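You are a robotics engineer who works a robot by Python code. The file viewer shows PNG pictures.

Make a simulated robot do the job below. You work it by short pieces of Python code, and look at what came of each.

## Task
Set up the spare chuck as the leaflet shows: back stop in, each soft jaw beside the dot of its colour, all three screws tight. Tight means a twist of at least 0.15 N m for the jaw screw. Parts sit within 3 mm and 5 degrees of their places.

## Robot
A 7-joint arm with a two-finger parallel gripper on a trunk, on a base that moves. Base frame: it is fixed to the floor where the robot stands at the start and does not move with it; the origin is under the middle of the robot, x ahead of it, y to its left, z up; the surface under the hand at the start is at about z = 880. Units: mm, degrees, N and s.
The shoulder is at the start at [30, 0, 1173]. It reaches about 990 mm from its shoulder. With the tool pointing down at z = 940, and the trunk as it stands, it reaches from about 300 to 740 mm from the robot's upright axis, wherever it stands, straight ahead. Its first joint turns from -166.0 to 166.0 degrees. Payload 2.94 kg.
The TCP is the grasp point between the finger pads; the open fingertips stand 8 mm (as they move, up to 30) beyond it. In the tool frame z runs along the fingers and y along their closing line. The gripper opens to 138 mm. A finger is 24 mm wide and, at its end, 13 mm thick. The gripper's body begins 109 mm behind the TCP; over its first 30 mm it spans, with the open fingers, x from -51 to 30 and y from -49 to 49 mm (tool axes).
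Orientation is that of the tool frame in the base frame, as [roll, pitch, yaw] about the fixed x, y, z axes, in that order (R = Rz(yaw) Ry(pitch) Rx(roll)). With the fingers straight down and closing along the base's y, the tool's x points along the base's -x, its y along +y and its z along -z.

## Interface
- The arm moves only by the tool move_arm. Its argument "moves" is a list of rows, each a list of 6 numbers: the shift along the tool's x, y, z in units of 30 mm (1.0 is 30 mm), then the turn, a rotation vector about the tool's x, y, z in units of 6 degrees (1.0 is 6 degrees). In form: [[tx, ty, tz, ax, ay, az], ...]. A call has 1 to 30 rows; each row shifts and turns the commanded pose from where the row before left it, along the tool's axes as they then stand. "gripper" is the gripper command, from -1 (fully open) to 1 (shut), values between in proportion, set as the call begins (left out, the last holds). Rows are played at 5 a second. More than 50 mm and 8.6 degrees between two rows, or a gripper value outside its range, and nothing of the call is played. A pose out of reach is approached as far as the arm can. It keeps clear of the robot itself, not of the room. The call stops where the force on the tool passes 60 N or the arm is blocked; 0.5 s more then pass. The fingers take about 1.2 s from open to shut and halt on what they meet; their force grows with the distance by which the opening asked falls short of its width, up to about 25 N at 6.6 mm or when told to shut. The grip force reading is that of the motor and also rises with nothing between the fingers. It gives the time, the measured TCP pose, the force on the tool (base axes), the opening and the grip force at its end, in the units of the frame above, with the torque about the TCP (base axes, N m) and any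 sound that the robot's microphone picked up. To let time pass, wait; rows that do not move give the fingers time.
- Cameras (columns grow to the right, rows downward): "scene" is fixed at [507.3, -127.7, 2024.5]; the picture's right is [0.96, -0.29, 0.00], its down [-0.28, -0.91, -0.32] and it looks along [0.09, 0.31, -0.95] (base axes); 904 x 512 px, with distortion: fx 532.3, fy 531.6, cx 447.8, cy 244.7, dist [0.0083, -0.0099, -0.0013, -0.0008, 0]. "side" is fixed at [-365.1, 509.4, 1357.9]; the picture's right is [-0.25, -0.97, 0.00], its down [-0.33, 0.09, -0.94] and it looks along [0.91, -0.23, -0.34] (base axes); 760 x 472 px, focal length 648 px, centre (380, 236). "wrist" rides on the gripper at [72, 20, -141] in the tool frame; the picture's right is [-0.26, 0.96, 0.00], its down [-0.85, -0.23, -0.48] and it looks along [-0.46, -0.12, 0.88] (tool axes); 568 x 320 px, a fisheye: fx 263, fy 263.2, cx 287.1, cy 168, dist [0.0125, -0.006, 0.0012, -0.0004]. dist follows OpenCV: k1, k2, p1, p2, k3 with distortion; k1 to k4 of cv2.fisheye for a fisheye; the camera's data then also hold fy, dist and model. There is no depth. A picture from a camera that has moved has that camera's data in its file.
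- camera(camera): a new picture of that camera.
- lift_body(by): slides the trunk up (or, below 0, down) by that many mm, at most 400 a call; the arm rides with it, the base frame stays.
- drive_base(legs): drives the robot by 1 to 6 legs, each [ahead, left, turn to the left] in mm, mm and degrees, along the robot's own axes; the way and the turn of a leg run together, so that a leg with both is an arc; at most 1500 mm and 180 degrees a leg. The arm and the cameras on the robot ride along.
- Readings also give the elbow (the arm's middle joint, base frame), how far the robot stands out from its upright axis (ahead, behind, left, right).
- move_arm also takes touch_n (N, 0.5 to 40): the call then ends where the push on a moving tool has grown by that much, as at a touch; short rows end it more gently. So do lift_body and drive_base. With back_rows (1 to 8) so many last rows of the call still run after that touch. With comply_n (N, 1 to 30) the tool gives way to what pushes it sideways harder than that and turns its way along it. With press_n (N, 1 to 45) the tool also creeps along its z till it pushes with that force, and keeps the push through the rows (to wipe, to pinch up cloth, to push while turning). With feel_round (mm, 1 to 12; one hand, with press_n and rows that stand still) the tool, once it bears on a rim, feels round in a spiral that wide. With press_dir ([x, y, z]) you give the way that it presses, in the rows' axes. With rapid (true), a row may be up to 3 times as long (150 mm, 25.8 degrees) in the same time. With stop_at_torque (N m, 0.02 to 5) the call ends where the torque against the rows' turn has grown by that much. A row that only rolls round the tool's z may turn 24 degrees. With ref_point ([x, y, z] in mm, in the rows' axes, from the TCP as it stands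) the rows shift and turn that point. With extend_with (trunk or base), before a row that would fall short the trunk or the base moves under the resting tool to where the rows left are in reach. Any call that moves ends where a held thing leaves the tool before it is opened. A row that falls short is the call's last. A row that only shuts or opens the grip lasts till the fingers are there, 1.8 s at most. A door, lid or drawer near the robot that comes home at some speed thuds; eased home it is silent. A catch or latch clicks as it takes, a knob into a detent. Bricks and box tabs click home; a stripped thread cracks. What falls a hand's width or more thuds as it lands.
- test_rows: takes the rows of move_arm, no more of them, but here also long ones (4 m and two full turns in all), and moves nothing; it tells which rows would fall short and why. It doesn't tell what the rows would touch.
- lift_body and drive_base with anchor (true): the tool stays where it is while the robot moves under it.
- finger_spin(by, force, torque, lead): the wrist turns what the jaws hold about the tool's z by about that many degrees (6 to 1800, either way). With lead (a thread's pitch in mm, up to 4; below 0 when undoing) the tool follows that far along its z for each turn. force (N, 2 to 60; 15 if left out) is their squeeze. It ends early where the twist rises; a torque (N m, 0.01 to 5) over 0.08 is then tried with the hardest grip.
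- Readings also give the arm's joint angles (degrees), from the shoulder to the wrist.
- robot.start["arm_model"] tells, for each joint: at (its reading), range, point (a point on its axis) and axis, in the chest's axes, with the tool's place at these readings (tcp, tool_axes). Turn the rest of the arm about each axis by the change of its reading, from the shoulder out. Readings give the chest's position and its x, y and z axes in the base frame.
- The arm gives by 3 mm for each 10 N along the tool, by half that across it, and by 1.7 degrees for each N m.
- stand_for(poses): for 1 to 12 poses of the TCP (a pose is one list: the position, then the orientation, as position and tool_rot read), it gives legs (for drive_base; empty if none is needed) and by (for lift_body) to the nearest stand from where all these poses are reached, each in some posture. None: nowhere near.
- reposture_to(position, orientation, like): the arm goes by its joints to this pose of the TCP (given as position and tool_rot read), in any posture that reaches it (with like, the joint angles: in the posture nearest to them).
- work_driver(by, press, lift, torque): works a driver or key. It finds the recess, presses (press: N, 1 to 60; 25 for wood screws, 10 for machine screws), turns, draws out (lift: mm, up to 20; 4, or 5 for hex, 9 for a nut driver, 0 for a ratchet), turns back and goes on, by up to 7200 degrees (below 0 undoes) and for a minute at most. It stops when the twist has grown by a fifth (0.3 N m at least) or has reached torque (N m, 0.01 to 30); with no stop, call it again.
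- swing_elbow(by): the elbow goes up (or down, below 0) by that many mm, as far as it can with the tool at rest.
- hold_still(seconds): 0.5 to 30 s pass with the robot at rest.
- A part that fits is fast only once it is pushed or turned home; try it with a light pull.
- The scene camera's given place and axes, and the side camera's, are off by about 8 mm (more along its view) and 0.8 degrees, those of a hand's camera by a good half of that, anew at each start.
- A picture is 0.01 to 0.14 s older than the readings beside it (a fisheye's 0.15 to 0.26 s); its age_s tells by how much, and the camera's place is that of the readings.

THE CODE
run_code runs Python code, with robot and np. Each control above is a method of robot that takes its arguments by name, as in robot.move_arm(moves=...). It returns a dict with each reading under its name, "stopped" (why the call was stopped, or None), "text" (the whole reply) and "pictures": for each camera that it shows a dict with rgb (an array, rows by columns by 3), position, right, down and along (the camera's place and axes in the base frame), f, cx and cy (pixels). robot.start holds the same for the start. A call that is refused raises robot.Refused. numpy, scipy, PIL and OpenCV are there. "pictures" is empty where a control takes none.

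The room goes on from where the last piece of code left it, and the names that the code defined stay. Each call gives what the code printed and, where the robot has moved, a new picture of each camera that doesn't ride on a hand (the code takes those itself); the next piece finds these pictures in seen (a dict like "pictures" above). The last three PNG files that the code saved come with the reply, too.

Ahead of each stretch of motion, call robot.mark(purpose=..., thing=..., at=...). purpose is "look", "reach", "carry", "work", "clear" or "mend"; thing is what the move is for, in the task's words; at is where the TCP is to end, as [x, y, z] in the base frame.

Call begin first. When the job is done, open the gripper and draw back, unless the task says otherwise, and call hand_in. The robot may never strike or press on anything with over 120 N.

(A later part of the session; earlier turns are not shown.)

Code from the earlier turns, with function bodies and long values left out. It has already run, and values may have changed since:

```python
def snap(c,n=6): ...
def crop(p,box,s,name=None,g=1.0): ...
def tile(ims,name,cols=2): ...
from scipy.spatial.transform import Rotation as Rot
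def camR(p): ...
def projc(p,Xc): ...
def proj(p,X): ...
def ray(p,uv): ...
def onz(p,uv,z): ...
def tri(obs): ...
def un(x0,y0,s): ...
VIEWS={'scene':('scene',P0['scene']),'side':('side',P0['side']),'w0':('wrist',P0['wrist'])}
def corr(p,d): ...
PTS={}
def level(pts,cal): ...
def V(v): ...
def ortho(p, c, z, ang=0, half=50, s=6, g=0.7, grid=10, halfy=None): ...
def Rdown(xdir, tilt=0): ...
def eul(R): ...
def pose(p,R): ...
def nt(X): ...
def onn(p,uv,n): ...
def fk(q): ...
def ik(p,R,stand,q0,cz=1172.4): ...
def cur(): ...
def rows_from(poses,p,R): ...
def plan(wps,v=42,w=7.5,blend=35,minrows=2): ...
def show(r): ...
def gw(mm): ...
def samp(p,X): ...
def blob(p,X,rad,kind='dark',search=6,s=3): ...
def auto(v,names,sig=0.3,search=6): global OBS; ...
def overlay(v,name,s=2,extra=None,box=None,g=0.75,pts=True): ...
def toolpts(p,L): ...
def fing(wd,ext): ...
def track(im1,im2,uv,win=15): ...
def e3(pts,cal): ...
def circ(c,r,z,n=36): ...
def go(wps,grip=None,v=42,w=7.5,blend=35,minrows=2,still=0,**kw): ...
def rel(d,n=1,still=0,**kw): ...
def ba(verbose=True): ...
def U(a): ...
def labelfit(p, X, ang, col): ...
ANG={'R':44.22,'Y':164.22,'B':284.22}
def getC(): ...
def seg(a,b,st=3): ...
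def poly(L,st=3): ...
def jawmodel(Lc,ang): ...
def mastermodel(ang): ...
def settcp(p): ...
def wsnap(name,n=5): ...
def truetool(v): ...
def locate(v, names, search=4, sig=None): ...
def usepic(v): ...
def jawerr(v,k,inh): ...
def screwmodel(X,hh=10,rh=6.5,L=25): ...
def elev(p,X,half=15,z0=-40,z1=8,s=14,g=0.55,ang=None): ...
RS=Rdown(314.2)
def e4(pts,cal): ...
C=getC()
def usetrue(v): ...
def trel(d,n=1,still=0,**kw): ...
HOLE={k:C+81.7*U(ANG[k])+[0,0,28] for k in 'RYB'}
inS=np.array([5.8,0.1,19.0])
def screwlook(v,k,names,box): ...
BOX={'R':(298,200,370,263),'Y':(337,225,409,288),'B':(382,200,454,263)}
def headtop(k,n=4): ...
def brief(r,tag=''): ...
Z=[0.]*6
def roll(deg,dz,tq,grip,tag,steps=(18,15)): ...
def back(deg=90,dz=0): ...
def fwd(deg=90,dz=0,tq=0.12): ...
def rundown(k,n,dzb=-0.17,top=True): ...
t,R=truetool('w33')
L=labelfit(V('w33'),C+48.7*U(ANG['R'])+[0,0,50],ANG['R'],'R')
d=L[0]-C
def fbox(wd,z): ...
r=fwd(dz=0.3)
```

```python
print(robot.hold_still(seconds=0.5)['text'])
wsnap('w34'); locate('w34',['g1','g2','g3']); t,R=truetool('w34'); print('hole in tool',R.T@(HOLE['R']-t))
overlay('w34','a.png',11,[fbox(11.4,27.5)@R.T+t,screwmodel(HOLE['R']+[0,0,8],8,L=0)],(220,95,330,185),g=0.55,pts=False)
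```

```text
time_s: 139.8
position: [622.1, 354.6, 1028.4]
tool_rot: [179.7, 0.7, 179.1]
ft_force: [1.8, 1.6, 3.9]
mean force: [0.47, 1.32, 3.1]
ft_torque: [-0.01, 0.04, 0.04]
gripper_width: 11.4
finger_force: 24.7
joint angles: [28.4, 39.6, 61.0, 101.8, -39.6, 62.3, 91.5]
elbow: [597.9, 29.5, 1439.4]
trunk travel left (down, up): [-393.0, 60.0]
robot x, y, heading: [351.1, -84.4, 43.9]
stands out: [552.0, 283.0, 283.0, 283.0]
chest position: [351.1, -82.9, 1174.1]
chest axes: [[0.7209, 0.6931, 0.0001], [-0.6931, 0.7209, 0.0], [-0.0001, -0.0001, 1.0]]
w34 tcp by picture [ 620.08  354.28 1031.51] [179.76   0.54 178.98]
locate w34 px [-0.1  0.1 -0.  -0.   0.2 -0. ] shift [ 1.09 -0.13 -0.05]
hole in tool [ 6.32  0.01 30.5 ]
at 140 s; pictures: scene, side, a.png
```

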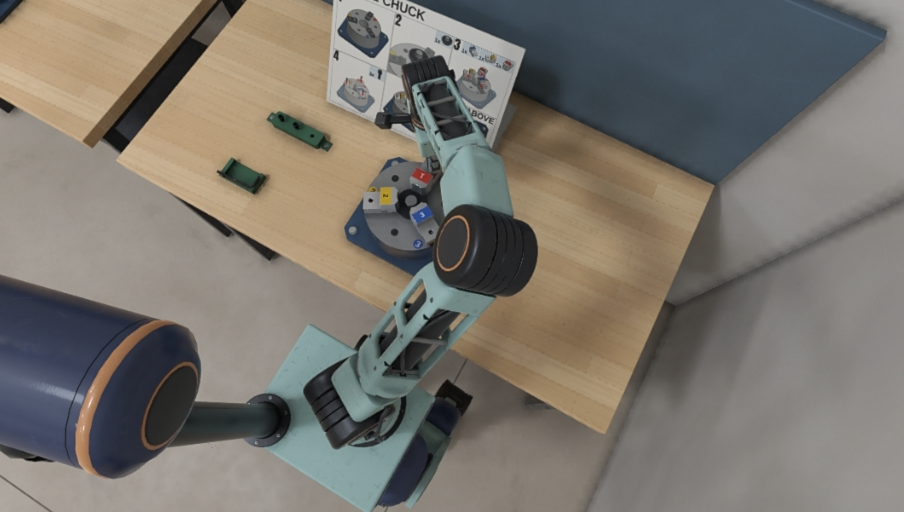

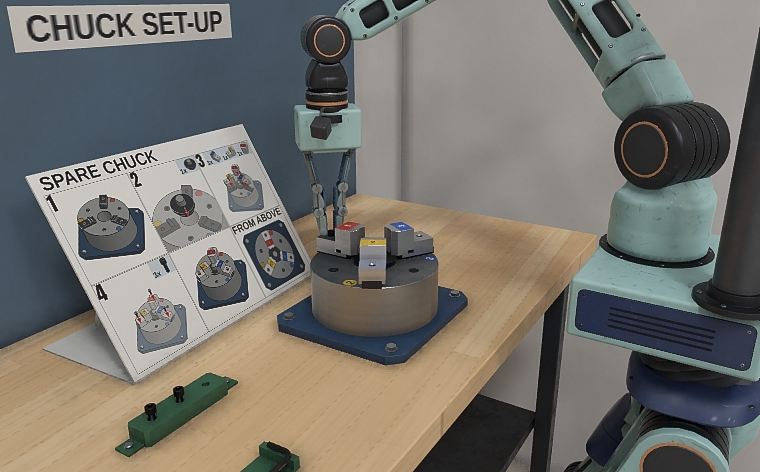

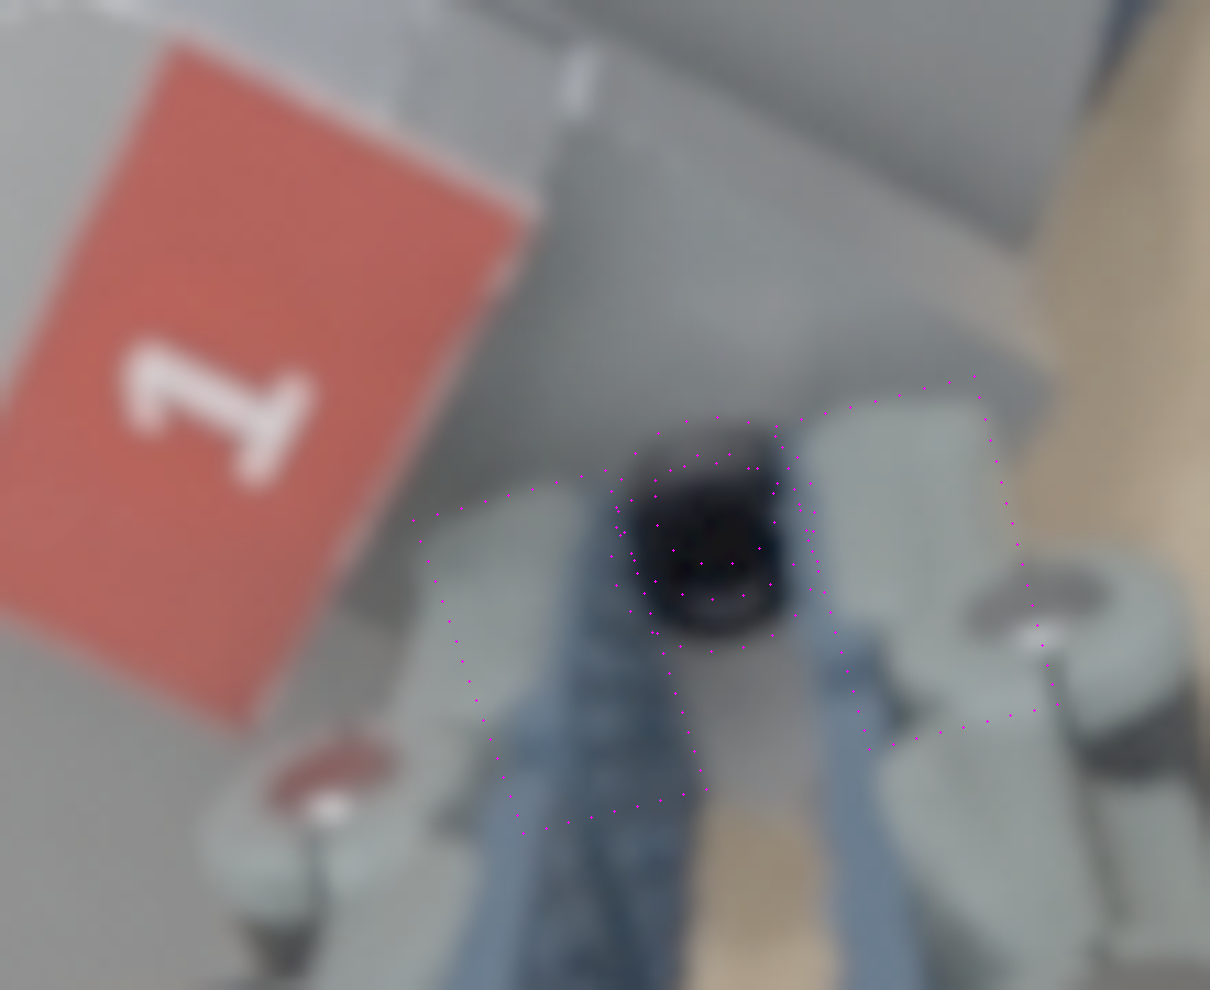

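```python
r=back(deg=70,dz=-0.5)
show(robot.move_arm(moves=[[2.2/30,0,0,0,0,0]]*2+[[0,0,0.7/30,0,0,0]]*6,touch_n=2))
wsnap('w35'); locate('w35',['g1','g3']); t,R=truetool('w35'); print('hole in tool',R.T@(HOLE['R']-t))
overlay('w35','a.png',9,[fbox(18.5,27.5)@R.T+t,screwmodel(HOLE['R']+[0,0,8],8,L=0)],(230,95,340,185),g=0.55,pts=False)
```

```text
back18 141.7 [617.7, 359.5, 1029.1] [-180.0, 0.3, -110.9] F [-0.2, 0.1, -0.2] T [0.01, 0.01, 0.0] w 18.9 0.0  []
time_s: 143.2 | position: [616.0, 355.9, 1029.6] | tool_rot: [180.0, 0.2, -111.1] | ft_force: [-0.3, -0.3, 0.5] | ft_torque: [-0.01, -0.01, 0.0] | gripper_width: 18.9 | finger_force: 0.0 | joint angles: [33.8, 49.7, 74.3, 101.9, -51.3, 70.2, 30.3] | joints allow a turn about the tool's z of: [230.0, -210.0] | chest position: [351.8, -83.9, 1173.4] | stopped in row 5: the force on the tool changed by as much as was asked; the commanded pose now lies on the row's line, as far along as the tool got
w35 tcp by picture [ 615.73  356.1  1028.84] [ 179.95    0.2  -111.11]
locate w35 px [ 0.1 -0.  -0.1 -0. ] shift [ 0.58 -0.64  0.4 ]
hole in tool [ 1.5   0.68 28.34]
at 143 s; pictures: scene, side, a.png
```

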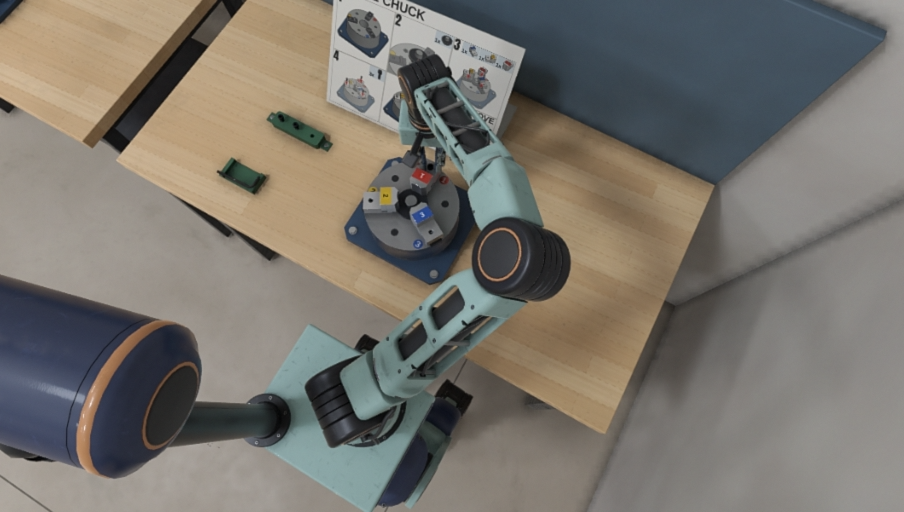

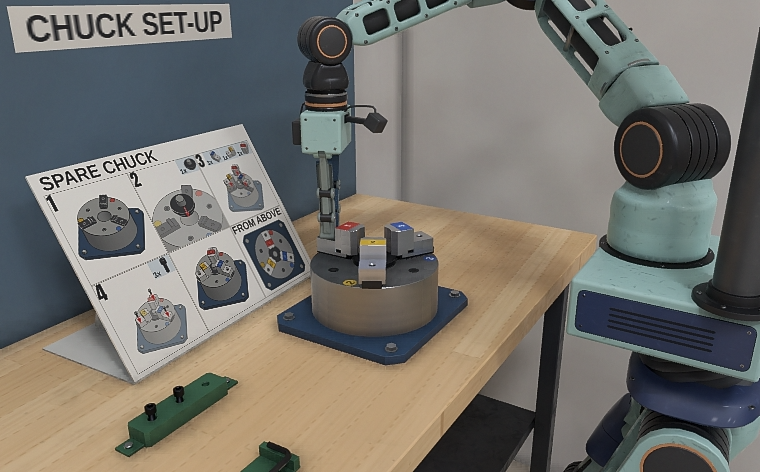

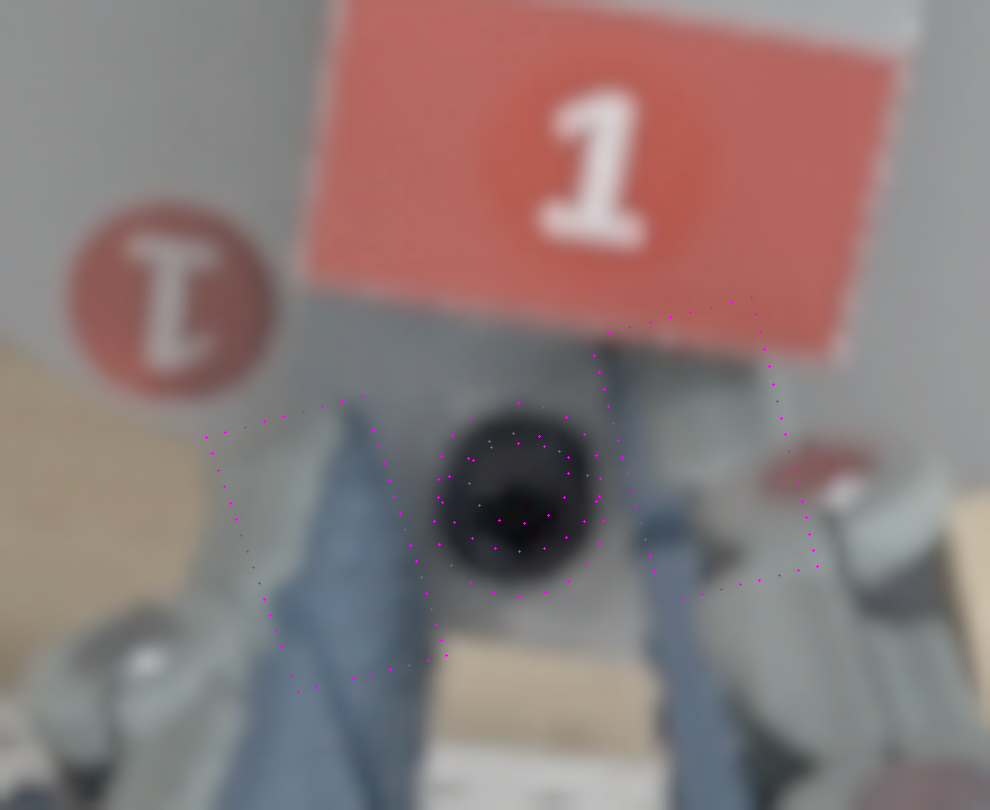

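```python
def twist(r,ref):
    R=Rot.from_euler('xyz',r['tool_rot'],degrees=True).as_matrix(); F=np.array(r.get('mean force') or r['ft_force'])
    return float((np.array(r['ft_torque'])-np.cross(R@np.array(ref,float),F))[2])
REF2=[1.6,0,0]
r=brief(robot.move_arm(moves=[Z]+[[0,0,0,0,0,3/6]]*5,gripper=1,ref_point=REF2,stop_at_torque=0.28)); print(twist(r,REF2))
```

```text
145.2 [616.1, 356.0, 1029.9] [180.0, 0.0, -125.9] F [0.5, -0.6, -0.8] T [-0.03, 0.02, 0.16] w 11.5 25.3  []
-1.0509507748229947
at 145 s; pictures: scene, side
```

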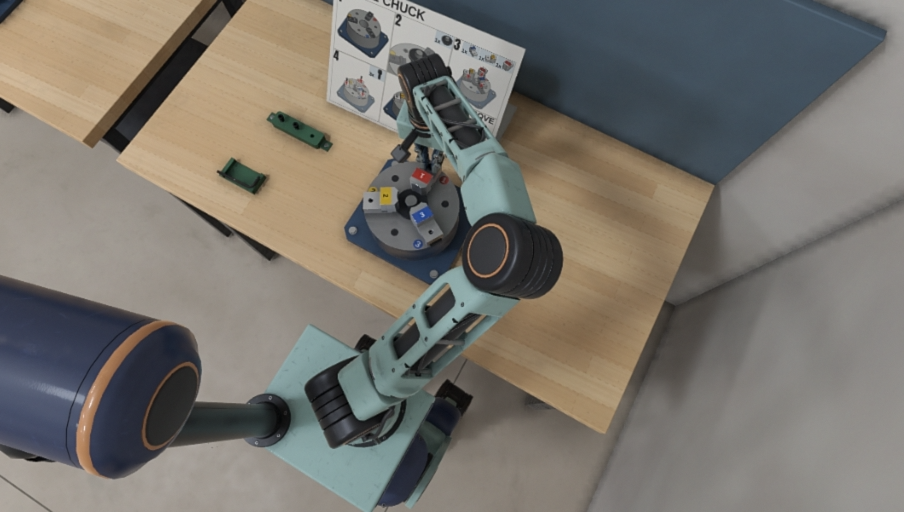

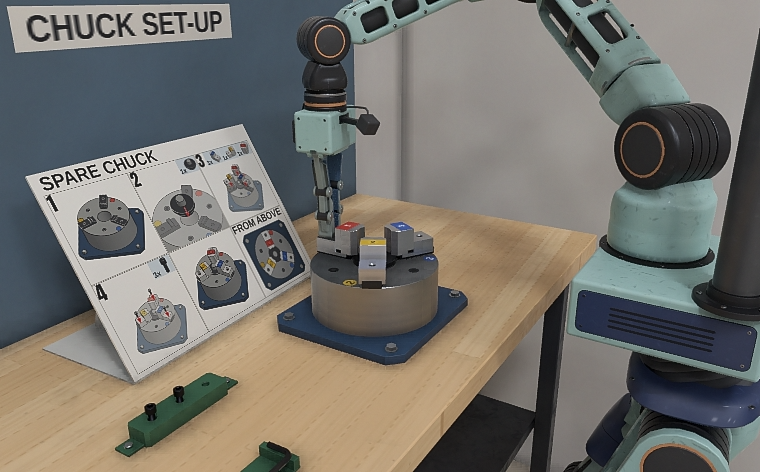

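```python
def twist(r,ref):
    R=Rot.from_euler('xyz',r['tool_rot'],degrees=True).as_matrix(); F=np.array(r.get('mean force') or r['ft_force'])
    return round(float((np.array(r['ft_torque'])-np.cross(R@np.array(ref,float)/1000,F))[2]),3)
r=brief(robot.move_arm(moves=[[0,0,0,0,0,3/6]]*5,ref_point=REF2,stop_at_torque=0.25)); print(twist(r,REF2)); print(r['text'])
```

```text
146.5 [617.2, 355.6, 1029.6] [-179.9, 0.0, -140.8] F [-0.2, 0.0, 1.5] T [0.01, 0.0, 0.18] w 12.6 24.5  []
0.18
time_s: 146.5
position: [617.2, 355.6, 1029.6]
tool_rot: [-179.9, 0.0, -140.8]
ft_force: [-0.2, 0.0, 1.5]
ft_torque: [0.01, 0.0, 0.18]
gripper_width: 12.6
finger_force: 24.5
joint angles: [31.4, 45.0, 68.5, 101.5, -45.8, 66.9, 56.2]
elbow: [621.9, 24.2, 1419.7]
joints allow a turn about the tool's z of: [200.0, -240.0]
trunk travel left (down, up): [-393.0, 61.0]
robot x, y, heading: [351.1, -84.4, 43.9]
stands out: [548.0, 283.0, 283.0, 283.0]
chest position: [351.8, -84.0, 1173.4]
chest axes: [[0.7209, 0.6931, 0.0001], [-0.6931, 0.7209, 0.0001], [0.0, -0.0001, 1.0]]
at 146 s; pictures: scene, side
```

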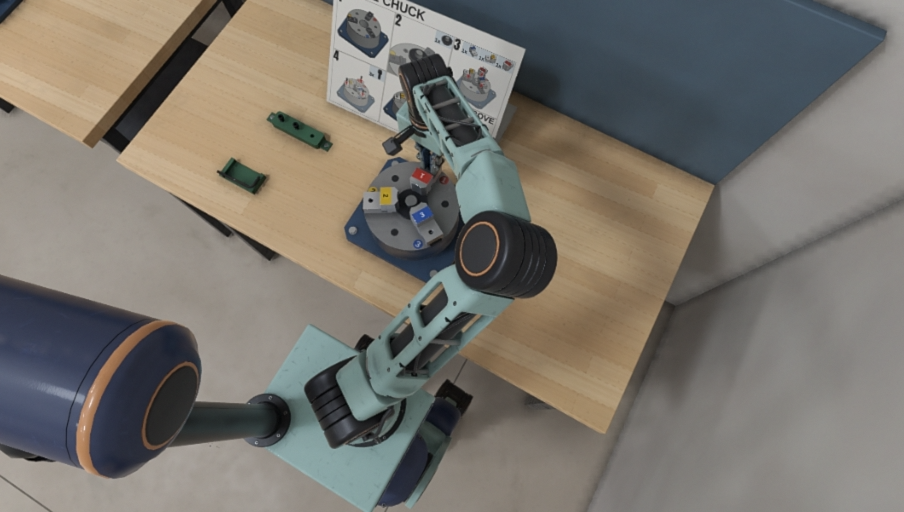

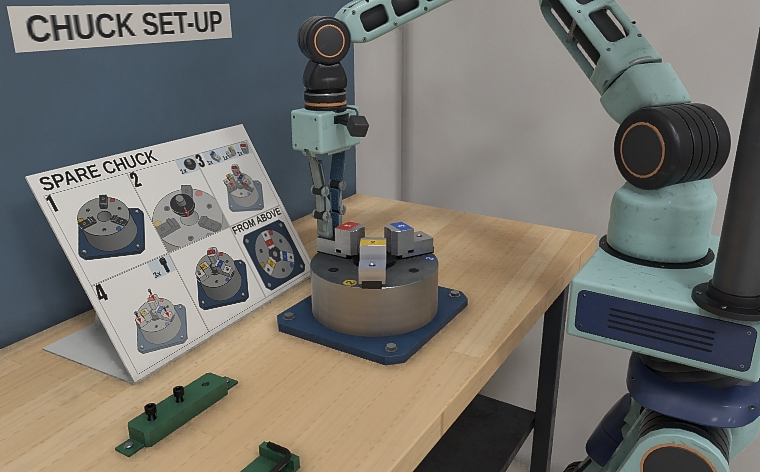

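```python
for i in range(2): r=brief(robot.hold_still(seconds=0.5),'hold')
r=brief(robot.move_arm(moves=[[0,0,0,0,0,4/6]]*5,ref_point=REF2,stop_at_torque=0.25),'turn'); print(twist(r,REF2))
for i in range(2): r=brief(robot.hold_still(seconds=0.5),'hold')
wsnap('w36'); locate('w36',['g1','g3']); t,R=truetool('w36'); print('hole in tool',R.T@(HOLE['R']-t))
overlay('w36','a.png',9,[fbox(12.5,27.5)@R.T+t,screwmodel(HOLE['R']+[0,0,8],8,L=0)],(230,95,340,185),g=0.55,pts=False)
```

```text
hold 147.0 [617.2, 355.6, 1029.6] [-179.9, -0.1, -140.9] F [0.6, 0.0, -1.4] T [0.07, -0.01, 0.12] w 12.6 24.5  []
hold 147.5 [617.2, 355.6, 1029.6] [-179.9, -0.1, -140.9] F [0.9, 0.3, -0.3] T [-0.03, 0.0, 0.07] w 12.6 24.9  []
turn 149.3 [616.3, 354.3, 1030.0] [-179.9, 0.4, -161.1] F [-0.3, 0.0, 1.2] T [0.01, 0.07, 0.05] w 13.2 25.0  []
0.05
hold 149.8 [616.3, 354.3, 1030.0] [-179.9, 0.4, -161.1] F [-2.2, 0.3, 0.4] T [0.02, 0.09, 0.05] w 13.2 25.0  []
hold 150.3 [616.3, 354.3, 1030.0] [-180.0, 0.3, -161.0] F [-2.6, 0.3, 0.7] T [0.06, 0.07, 0.03] w 13.2 24.9  []
w36 tcp by picture [ 616.33  355.88 1031.68] [-179.93    0.36 -161.03]
locate w36 px [-0.2  0.   0.2 -0. ] shift [-0.03 -1.16 -0.65]
hole in tool [ 1.38  0.1  30.12]
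at 150 s; pictures: scene, side, a.png
```

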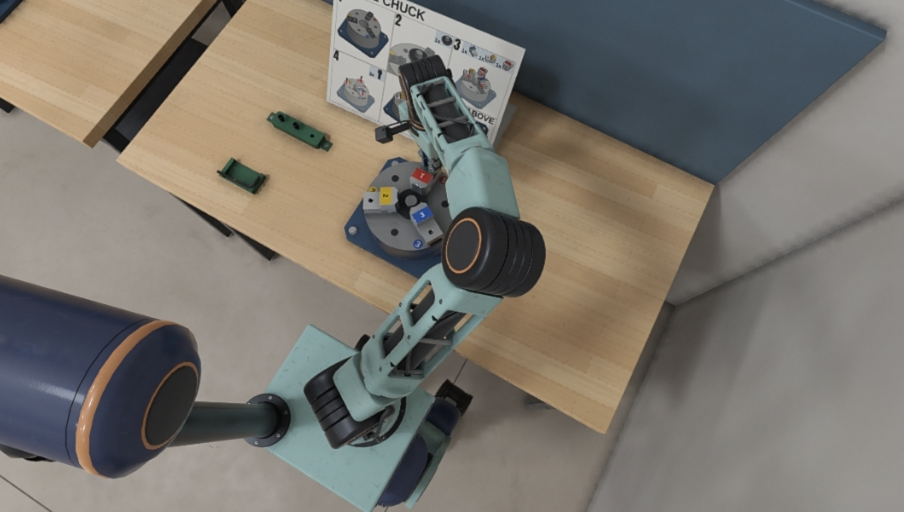

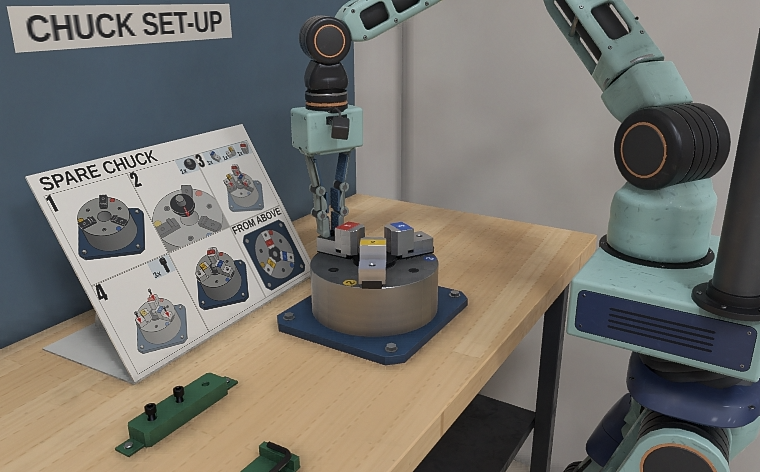

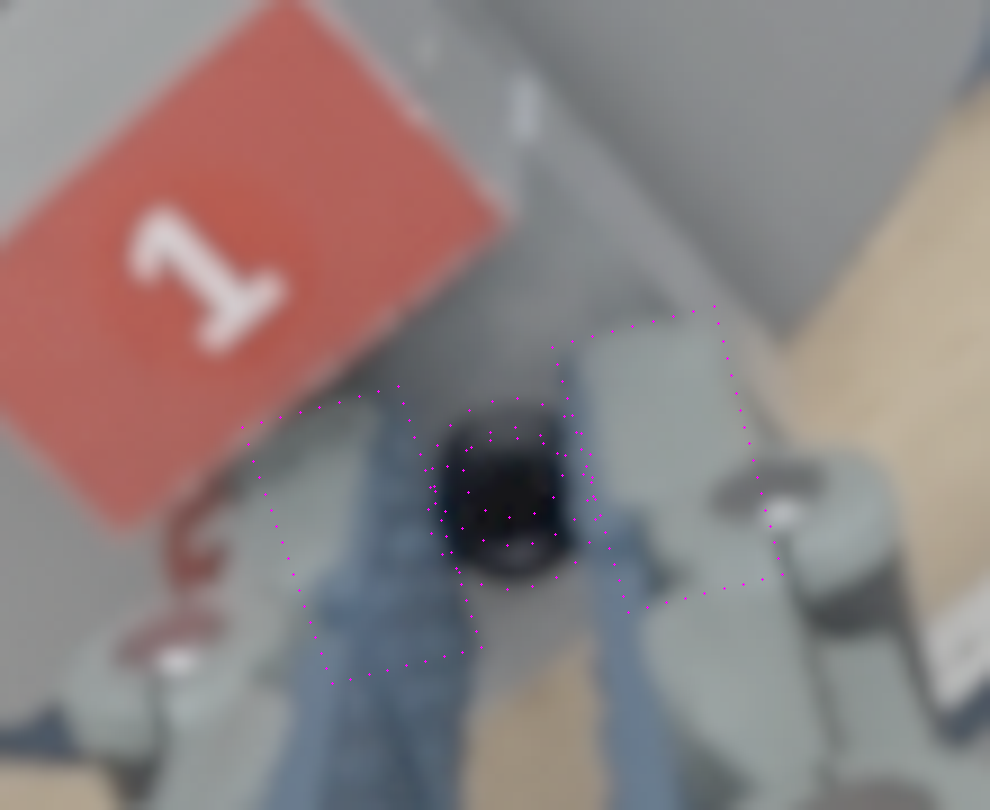

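```python
r=brief(robot.move_arm(moves=[Z]+[[0,0,0,0,0,-13/6]]*3,gripper=gw(18.6),ref_point=REF2),'back')
r=brief(robot.move_arm(moves=[Z,Z],gripper=1),'shut')
wsnap('w37'); locate('w37',['g1','g3']); t,R=truetool('w37'); print('hole in tool',R.T@(HOLE['R']-t))
r=brief(robot.move_arm(moves=[[0,0,0,0,0,3/6]]*10,ref_point=REF2,stop_at_torque=0.2),'turn'); print(twist(r,REF2))
```

```text
back 151.8 [616.5, 355.3, 1029.2] [-179.8, 0.2, -121.8] F [0.4, 0.3, -0.1] T [0.04, -0.03, -0.01] w 18.4 0.0  []
shut 152.8 [616.3, 355.8, 1030.1] [-179.9, 0.4, -122.0] F [0.1, 0.3, 2.0] T [0.04, 0.0, -0.02] w 12.2 24.6  []
w37 tcp by picture [ 617.63  355.79 1030.65] [-179.78    0.22 -122.05]
locate w37 px [-0.  -0.1  0.1  0. ] shift [-1.2   0.   -0.58]
hole in tool [ 1.97  0.44 29.16]
turn 154.4 [616.1, 357.3, 1030.7] [-179.7, 0.3, -134.5] F [0.2, 0.6, -0.1] T [0.03, -0.02, 0.05] w 11.8 24.8 stopped in row 6: the torque grew by the amount asked; the commanded pose is now the measured one []
0.05
at 154 s; pictures: scene, side
```

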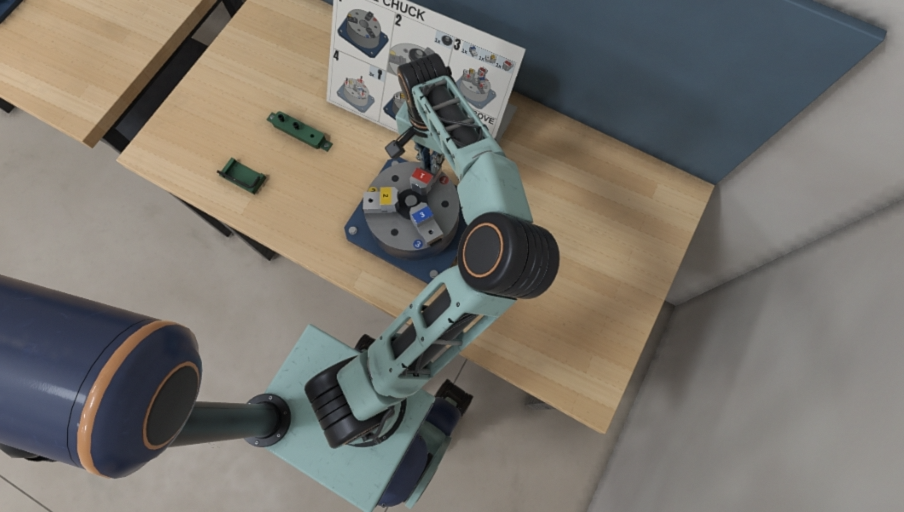

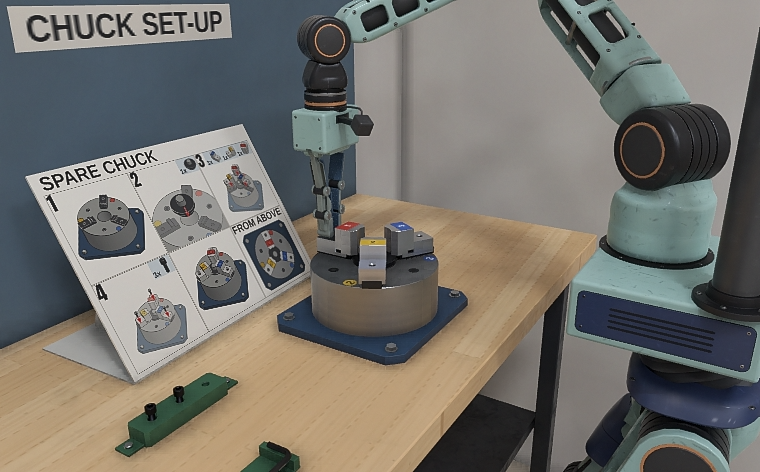

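```python
def to_rack(s,vn):
    p0,R0=cur()
    robot.mark(purpose='clear',thing='jaw screw',at=[float(x) for x in p0])
    brief(robot.move_arm(moves=[Z],gripper=gw(24)),'open')
    p0,R0=cur(); g=PTS[s]-6*RS[:,0]
    wps=[(p0+[0,0,50],R0),([g[0]+45,g[1]-50,1030],Rdown(310)),([g[0],g[1],962],RS)]
    t=robot.test_rows(moves=plan(wps))['text']; print(t)
    assert t.startswith('every')
    robot.mark(purpose='reach',thing='jaw screw',at=[float(g[0]),float(g[1]),937])
    go(wps,blend=18,still=2)
    wsnap(vn); t,R=truetool(vn)
    Y,c=blob(V(vn),PTS[s],3.2,'dark',3.5); print('head',Y-PTS[s],c,'in tool',R.T@(Y-t))
    overlay(vn,'b.png',7,[screwmodel(Y,8,L=9.5)],(230,100,350,200),g=0.55)
    return Y
Y2=to_rack('s2','w38')
```

```text
open 154.9 [616.1, 357.3, 1030.6] [-179.7, 0.3, -134.5] F [0.1, 0.3, 0.4] T [-0.04, -0.01, -0.01] w 23.9 0.0  []
every row is in reach
time_s: 158.7 | position: [351.4, 590.1, 961.5] | tool_rot: [179.9, 0.1, -45.7] | ft_force: [-0.5, 0.5, -1.3] | mean force: [-0.64, 0.3, -0.29] | ft_torque: [-0.04, -0.01, 0.0] | gripper_width: 23.9 | finger_force: 0.1 | joint angles: [-22.1, 73.1, 68.4, 56.4, -63.5, 82.4, -16.9] | joints allow a turn about the tool's z of: [200.0, -150.0] | chest position: [350.1, -85.2, 1173.3]
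w38 tcp by picture [350.57 589.78 961.55] [179.8    0.09 -45.84]
head [-3.69  0.35  0.  ] 11.168630058174136 in tool [ 0.4  -0.61 43.91]
at 159 s; pictures: scene, side, b.png
```

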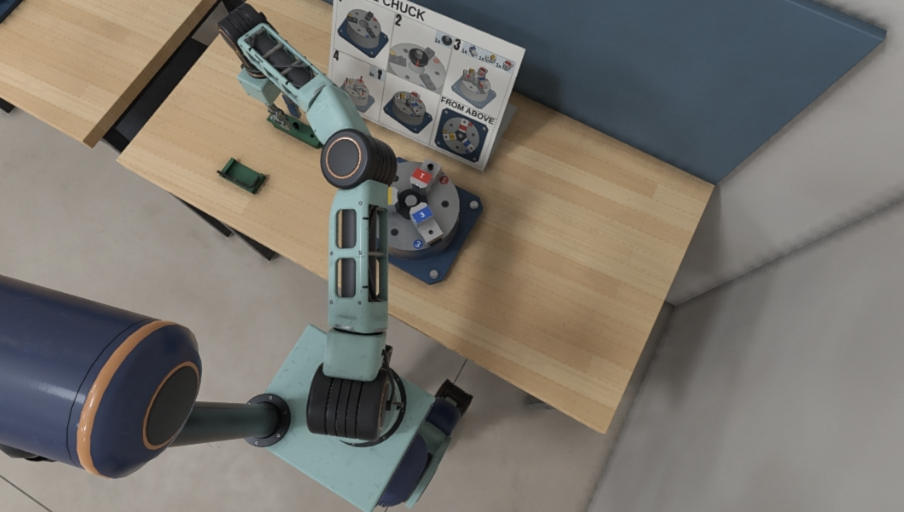

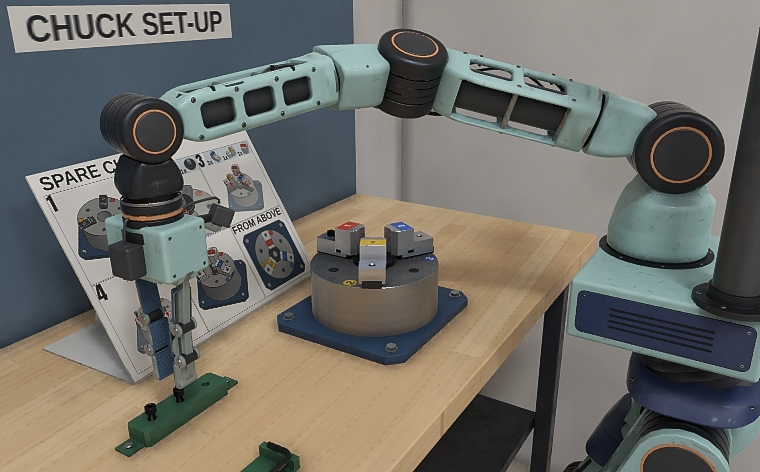

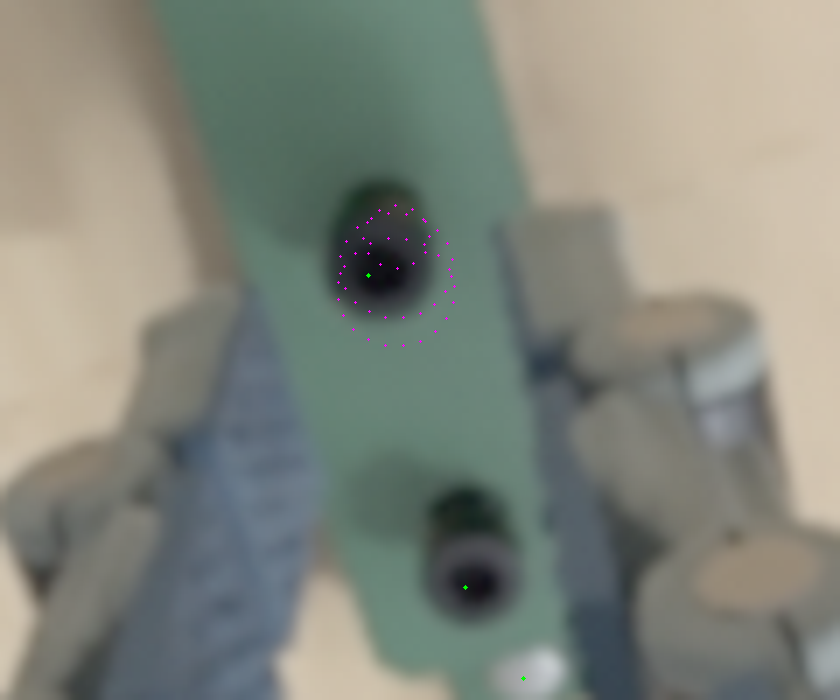

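```python
uu=un(230,100,7)
Y2=onz(V('w38'),uu(381,269),PTS['s2'][2]); print(Y2-PTS['s2'])
usetrue('w38')
go([(Y2-6*RS[:,0]+[0,0,19],RS)],v=10,still=2)
wsnap('w39'); t,R=truetool('w39'); print(R.T@(Y2-t))
overlay('w39','b.png',7,[screwmodel(Y2,8,L=9.5)],(230,100,350,200),g=0.55,pts=False)
```

```text
[-0.95 -1.33  0.  ]
time_s: 160.0 | position: [348.5, 595.4, 935.3] | tool_rot: [179.9, 0.1, -45.8] | ft_force: [0.3, 0.2, -0.1] | mean force: [0.15, -0.42, -0.25] | ft_torque: [-0.02, 0.0, 0.0] | gripper_width: 23.9 | finger_force: 0.1 | joint angles: [-22.7, 75.7, 68.6, 55.5, -65.7, 81.2, -16.7] | joints allow a turn about the tool's z of: [200.0, -150.0] | chest position: [350.1, -85.1, 1172.8]
w39 tcp by picture [349.58 595.4  937.03] [179.81   0.07 -45.9 ]
[ 8.18  1.88 19.39]
at 160 s; pictures: scene, side, b.png
```

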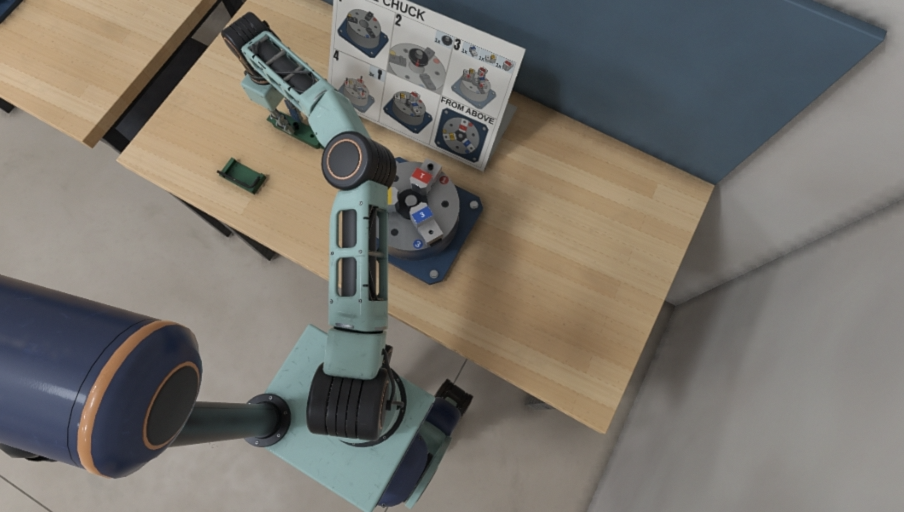

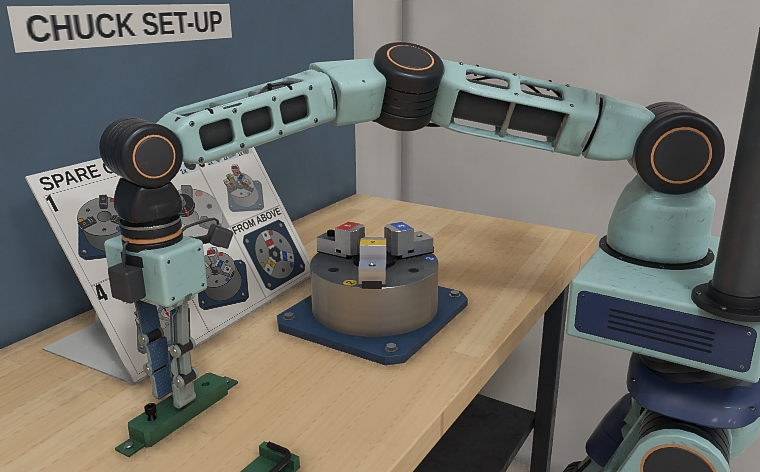

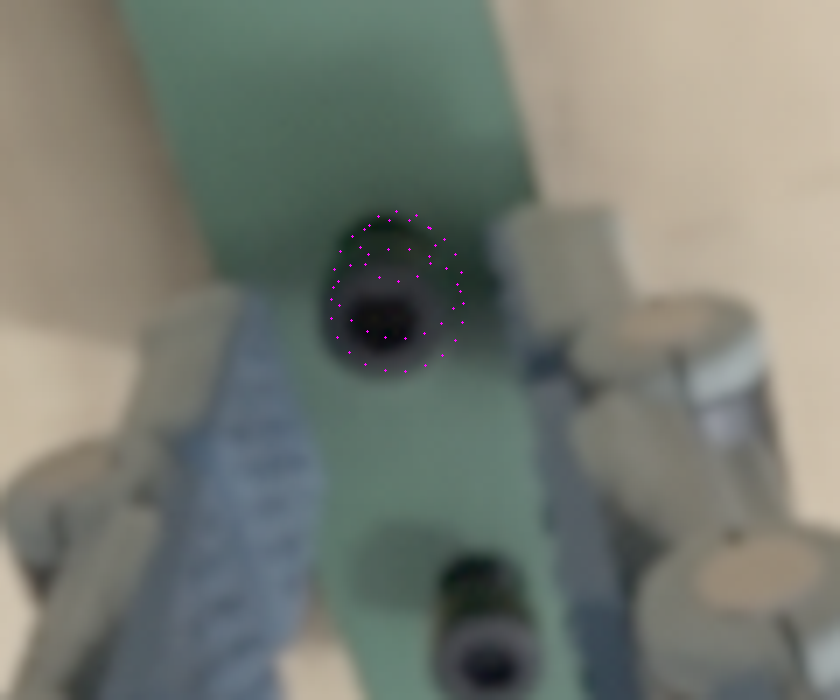

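```python
def headtool(v,uv,zt=19.0):
    t,R=truetool(v); p=V(v); d=R.T@ray(p,uv); o=R.T@(p['position']-t); return o+d*(zt-o[2])/d[2]
print(headtool('w39',uu(382,320)))
r=brief(robot.move_arm(moves=[[1.3/30,0.2/30,0,0,0,0],Z,Z,Z],gripper=1),'shut')
def carry_screw(k,psi,via,vn):
    p0,R0=cur(); Rh=Rdown(psi); t=HOLE[k]-Rh@inS+[0,0,30.5+9]
    robot.mark(purpose='carry',thing='jaw screw',at=[float(t[0]),float(t[1]),1032])
    wps=[(p0+[0,0,55],R0)]+via+[(np.r_[t[:2],1088],Rh),(t,Rh)]
    tx=robot.test_rows(moves=plan(wps))['text']; print(tx); assert tx.startswith('every')
    go(wps,blend=25,still=3)
    wsnap(vn); overlay(vn,'a.png',2); return Rh
if 11<r['gripper_width']<14.5:
    Rh=carry_screw('Y',29.2,[([440,390,1075],Rdown(10))],'w40')
```

```text
[ 7.74  0.28 19.  ]
shut 160.9 [350.6, 594.2, 937.0] [-179.9, -0.2, -45.8] F [0.1, 0.1, -0.1] T [-0.02, 0.0, -0.03] w 13.1 25.3  []
every row is in reach
time_s: 164.2 | position: [471.1, 316.2, 1058.2] | tool_rot: [-179.9, 0.2, 29.2] | ft_force: [0.1, -0.6, -0.2] | mean force: [0.43, 0.06, -0.47] | ft_torque: [0.02, -0.01, 0.01] | gripper_width: 13.1 | finger_force: 25.0 | joint angles: [32.5, 64.1, 100.9, 118.0, -62.0, 86.7, -78.1] | joints allow a turn about the tool's z of: [300.0, -100.0] | chest position: [350.1, -85.1, 1173.3]
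w40 tcp by picture [ 472.07  318.25 1060.7 ] [-179.94    0.14   29.17]
at 164 s; pictures: scene, side, a.png
```

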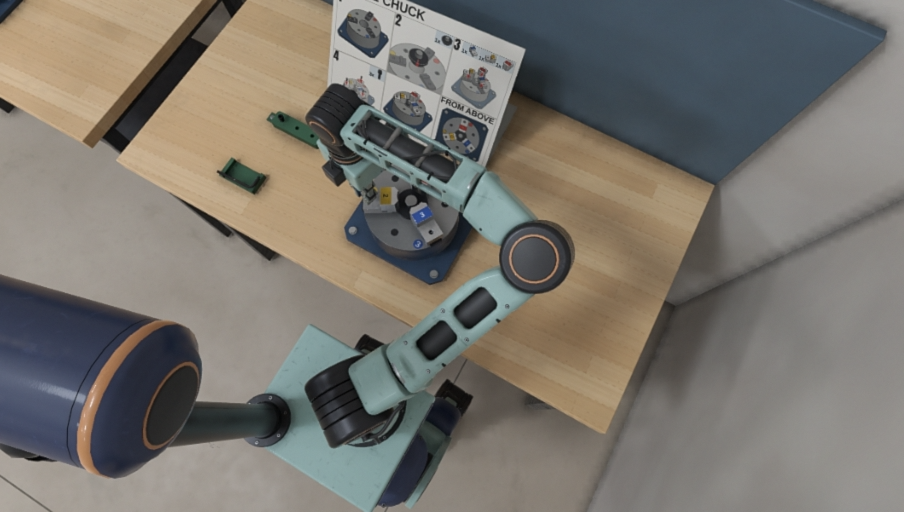

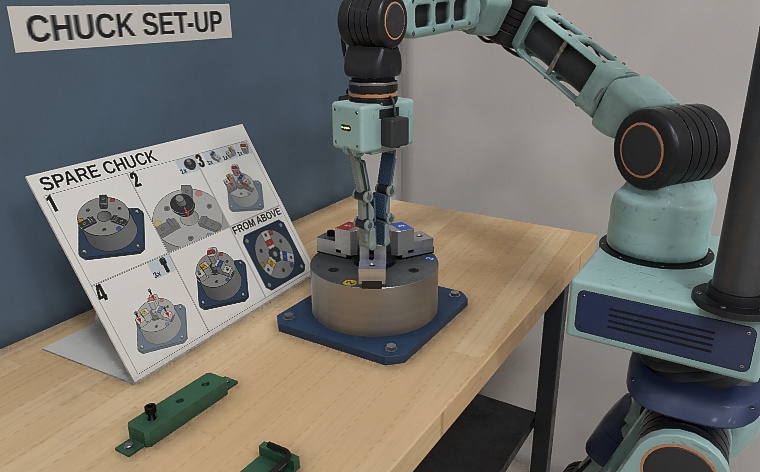

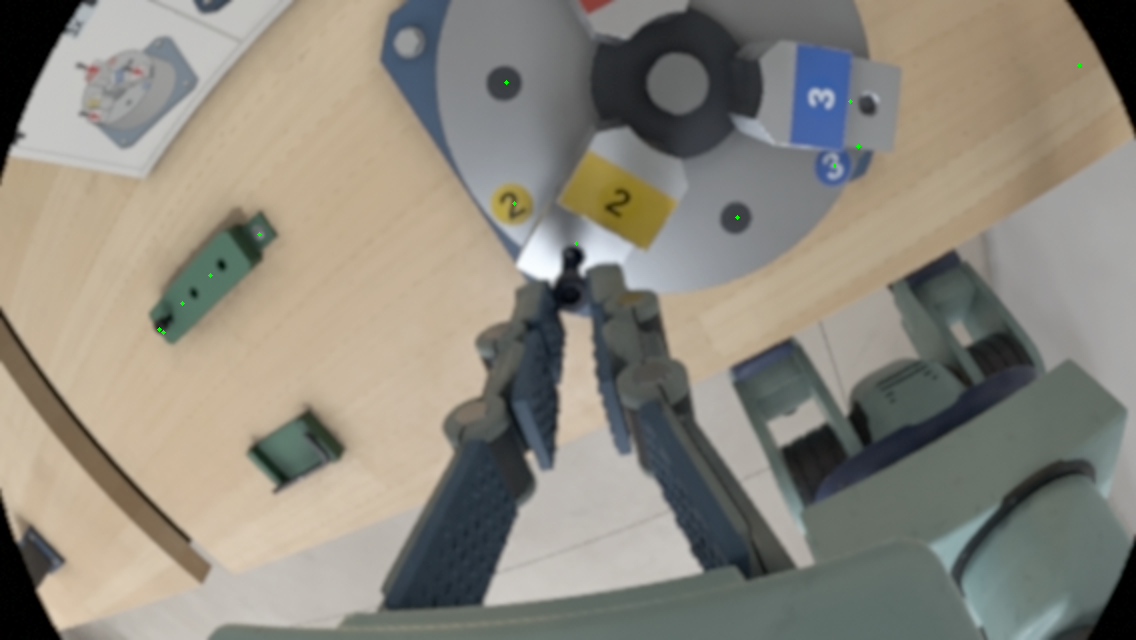

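```python
locate('w40',['g1','g2','dotY'])
inS2=np.array([6.5,0.0,19.0]); t,R=truetool('w40'); tip=t+R@(inS2+[0,0,30.5]); print(R.T@(HOLE['Y']-tip))
Yh,_=blob(V('w40'),HOLE['B'],4.5,'dark',3); print('blue hole',Yh-HOLE['B'])
overlay('w40','b.png',12,[screwmodel(t+R@inS2,8,L=22.5),circ(HOLE['Y'],4.5,HOLE['Y'][2],24),jawmodel(C+48.7*U(ANG['Y'])+[0,0,50],ANG['Y'])],(250,100,330,170),g=0.6,pts=False)
VIEWS['sx']=('side',snap('side')); overlay('sx','c.png',14,[screwmodel(t+R@inS2,8,L=22.5),circ(HOLE['Y'],4.5,HOLE['Y'][2],12)],BOX['Y'],g=0.55,pts=False)
```

```text
locate w40 px [-0.   0.  -0.1 -0.   0.2 -0. ] shift [ 0.75 -0.7  -0.53]
[-0.84  0.75  9.76]
blue hole [-0.71  0.23  0.  ]
at 164 s; pictures: b.png, c.png
```

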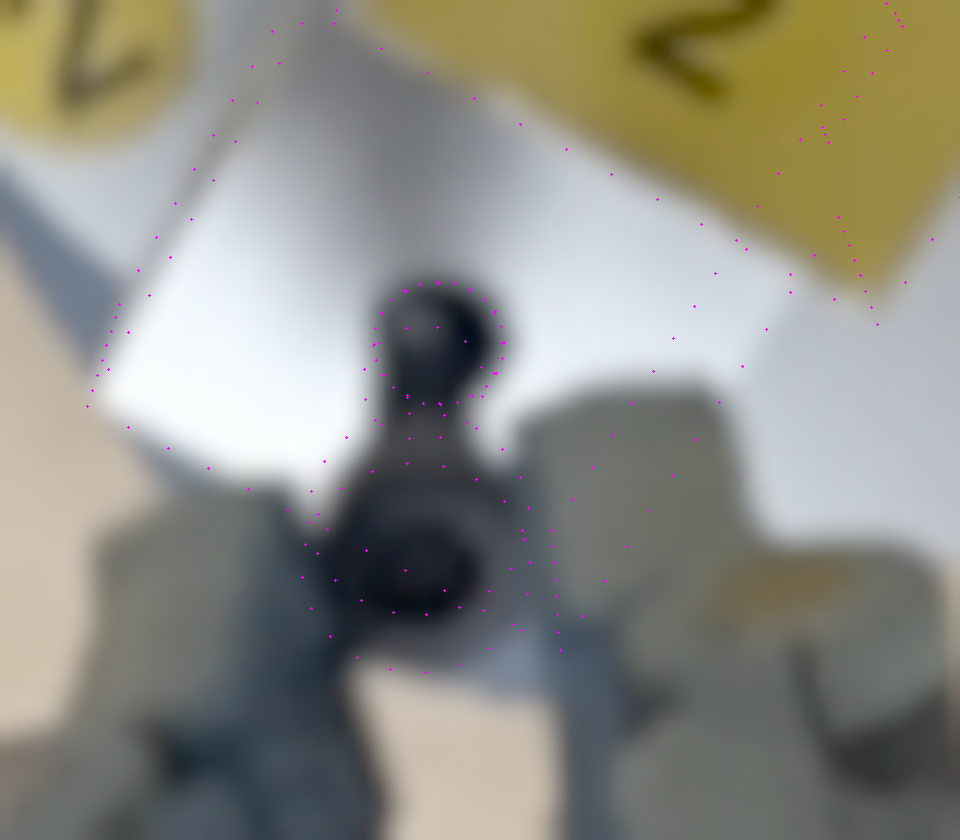

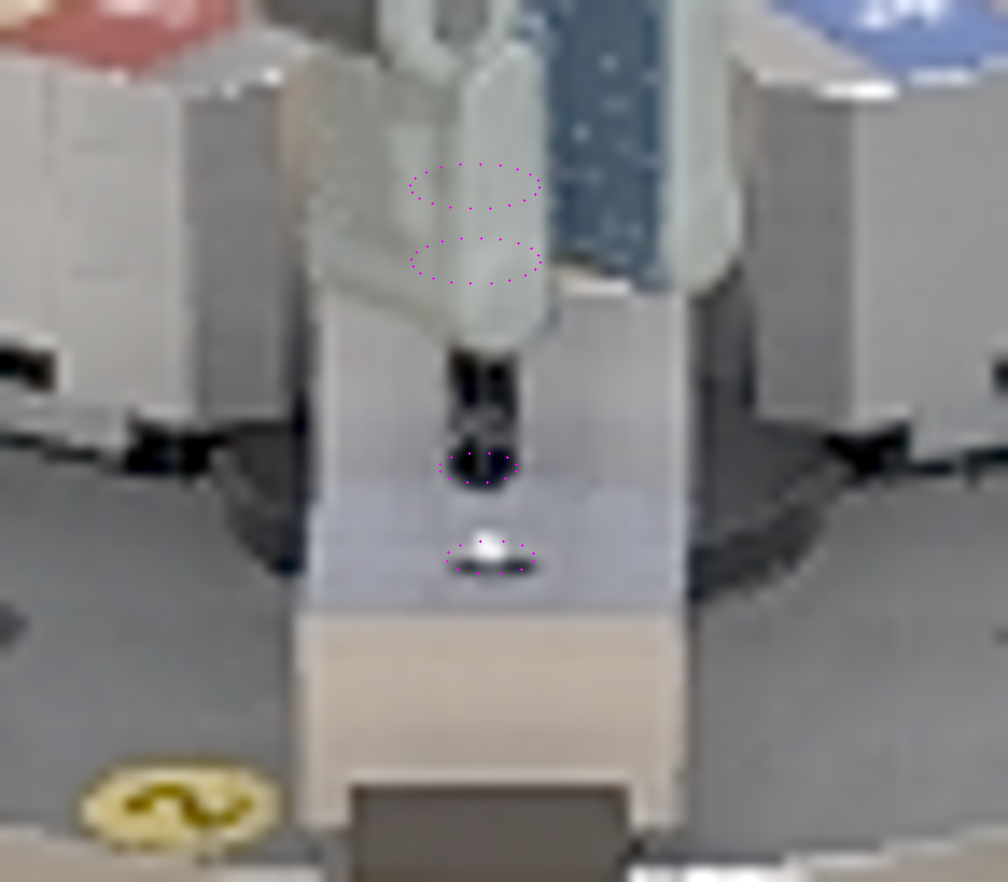

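```python
def insert(k,v,ins,Rh):
    usetrue(v); p0,R0=cur(); tt0=HOLE[k]-Rh@ins
    rows=rows_from([(np.r_[tt0[:2],p0[2]-z],Rh) for z in (3,6,8.5,11,13.5,17,21,25,28,30,32,34,36)],p0,R0)
    return show(robot.move_arm(moves=rows,touch_n=4))
insert('Y','w40',inS2,Rh)
screwlook('w41','Y',['g1','g2','dotY'],BOX['Y'])
```

```text
time_s: 166.8 | position: [472.6, 315.3, 1032.1] | tool_rot: [-179.8, 0.2, 29.2] | ft_force: [-2.9, 0.9, -0.6] | ft_torque: [0.04, -0.01, 0.04] | gripper_width: 13.1 | finger_force: 25.3 | joint angles: [32.2, 65.9, 98.1, 120.0, -65.0, 84.4, -77.0] | joints allow a turn about the tool's z of: [290.0, -100.0] | chest position: [349.9, -85.0, 1172.7] | stopped in row 10: the force on the tool changed by as much as was asked; the commanded pose now lies on the row's line, as far along as the tool got
w41 tcp by picture [ 472.15  317.09 1033.64] [-179.78    0.12   29.27]
locate w41 px [ 0.1 -0.1 -0.1  0.   0.  -0. ] shift [ 0.74  0.06 -0.56]
tcp [ 472.89  317.16 1033.08] hole in tool [ 5.72  0.46 32.16]
at 167 s; pictures: scene, side, b.png
```

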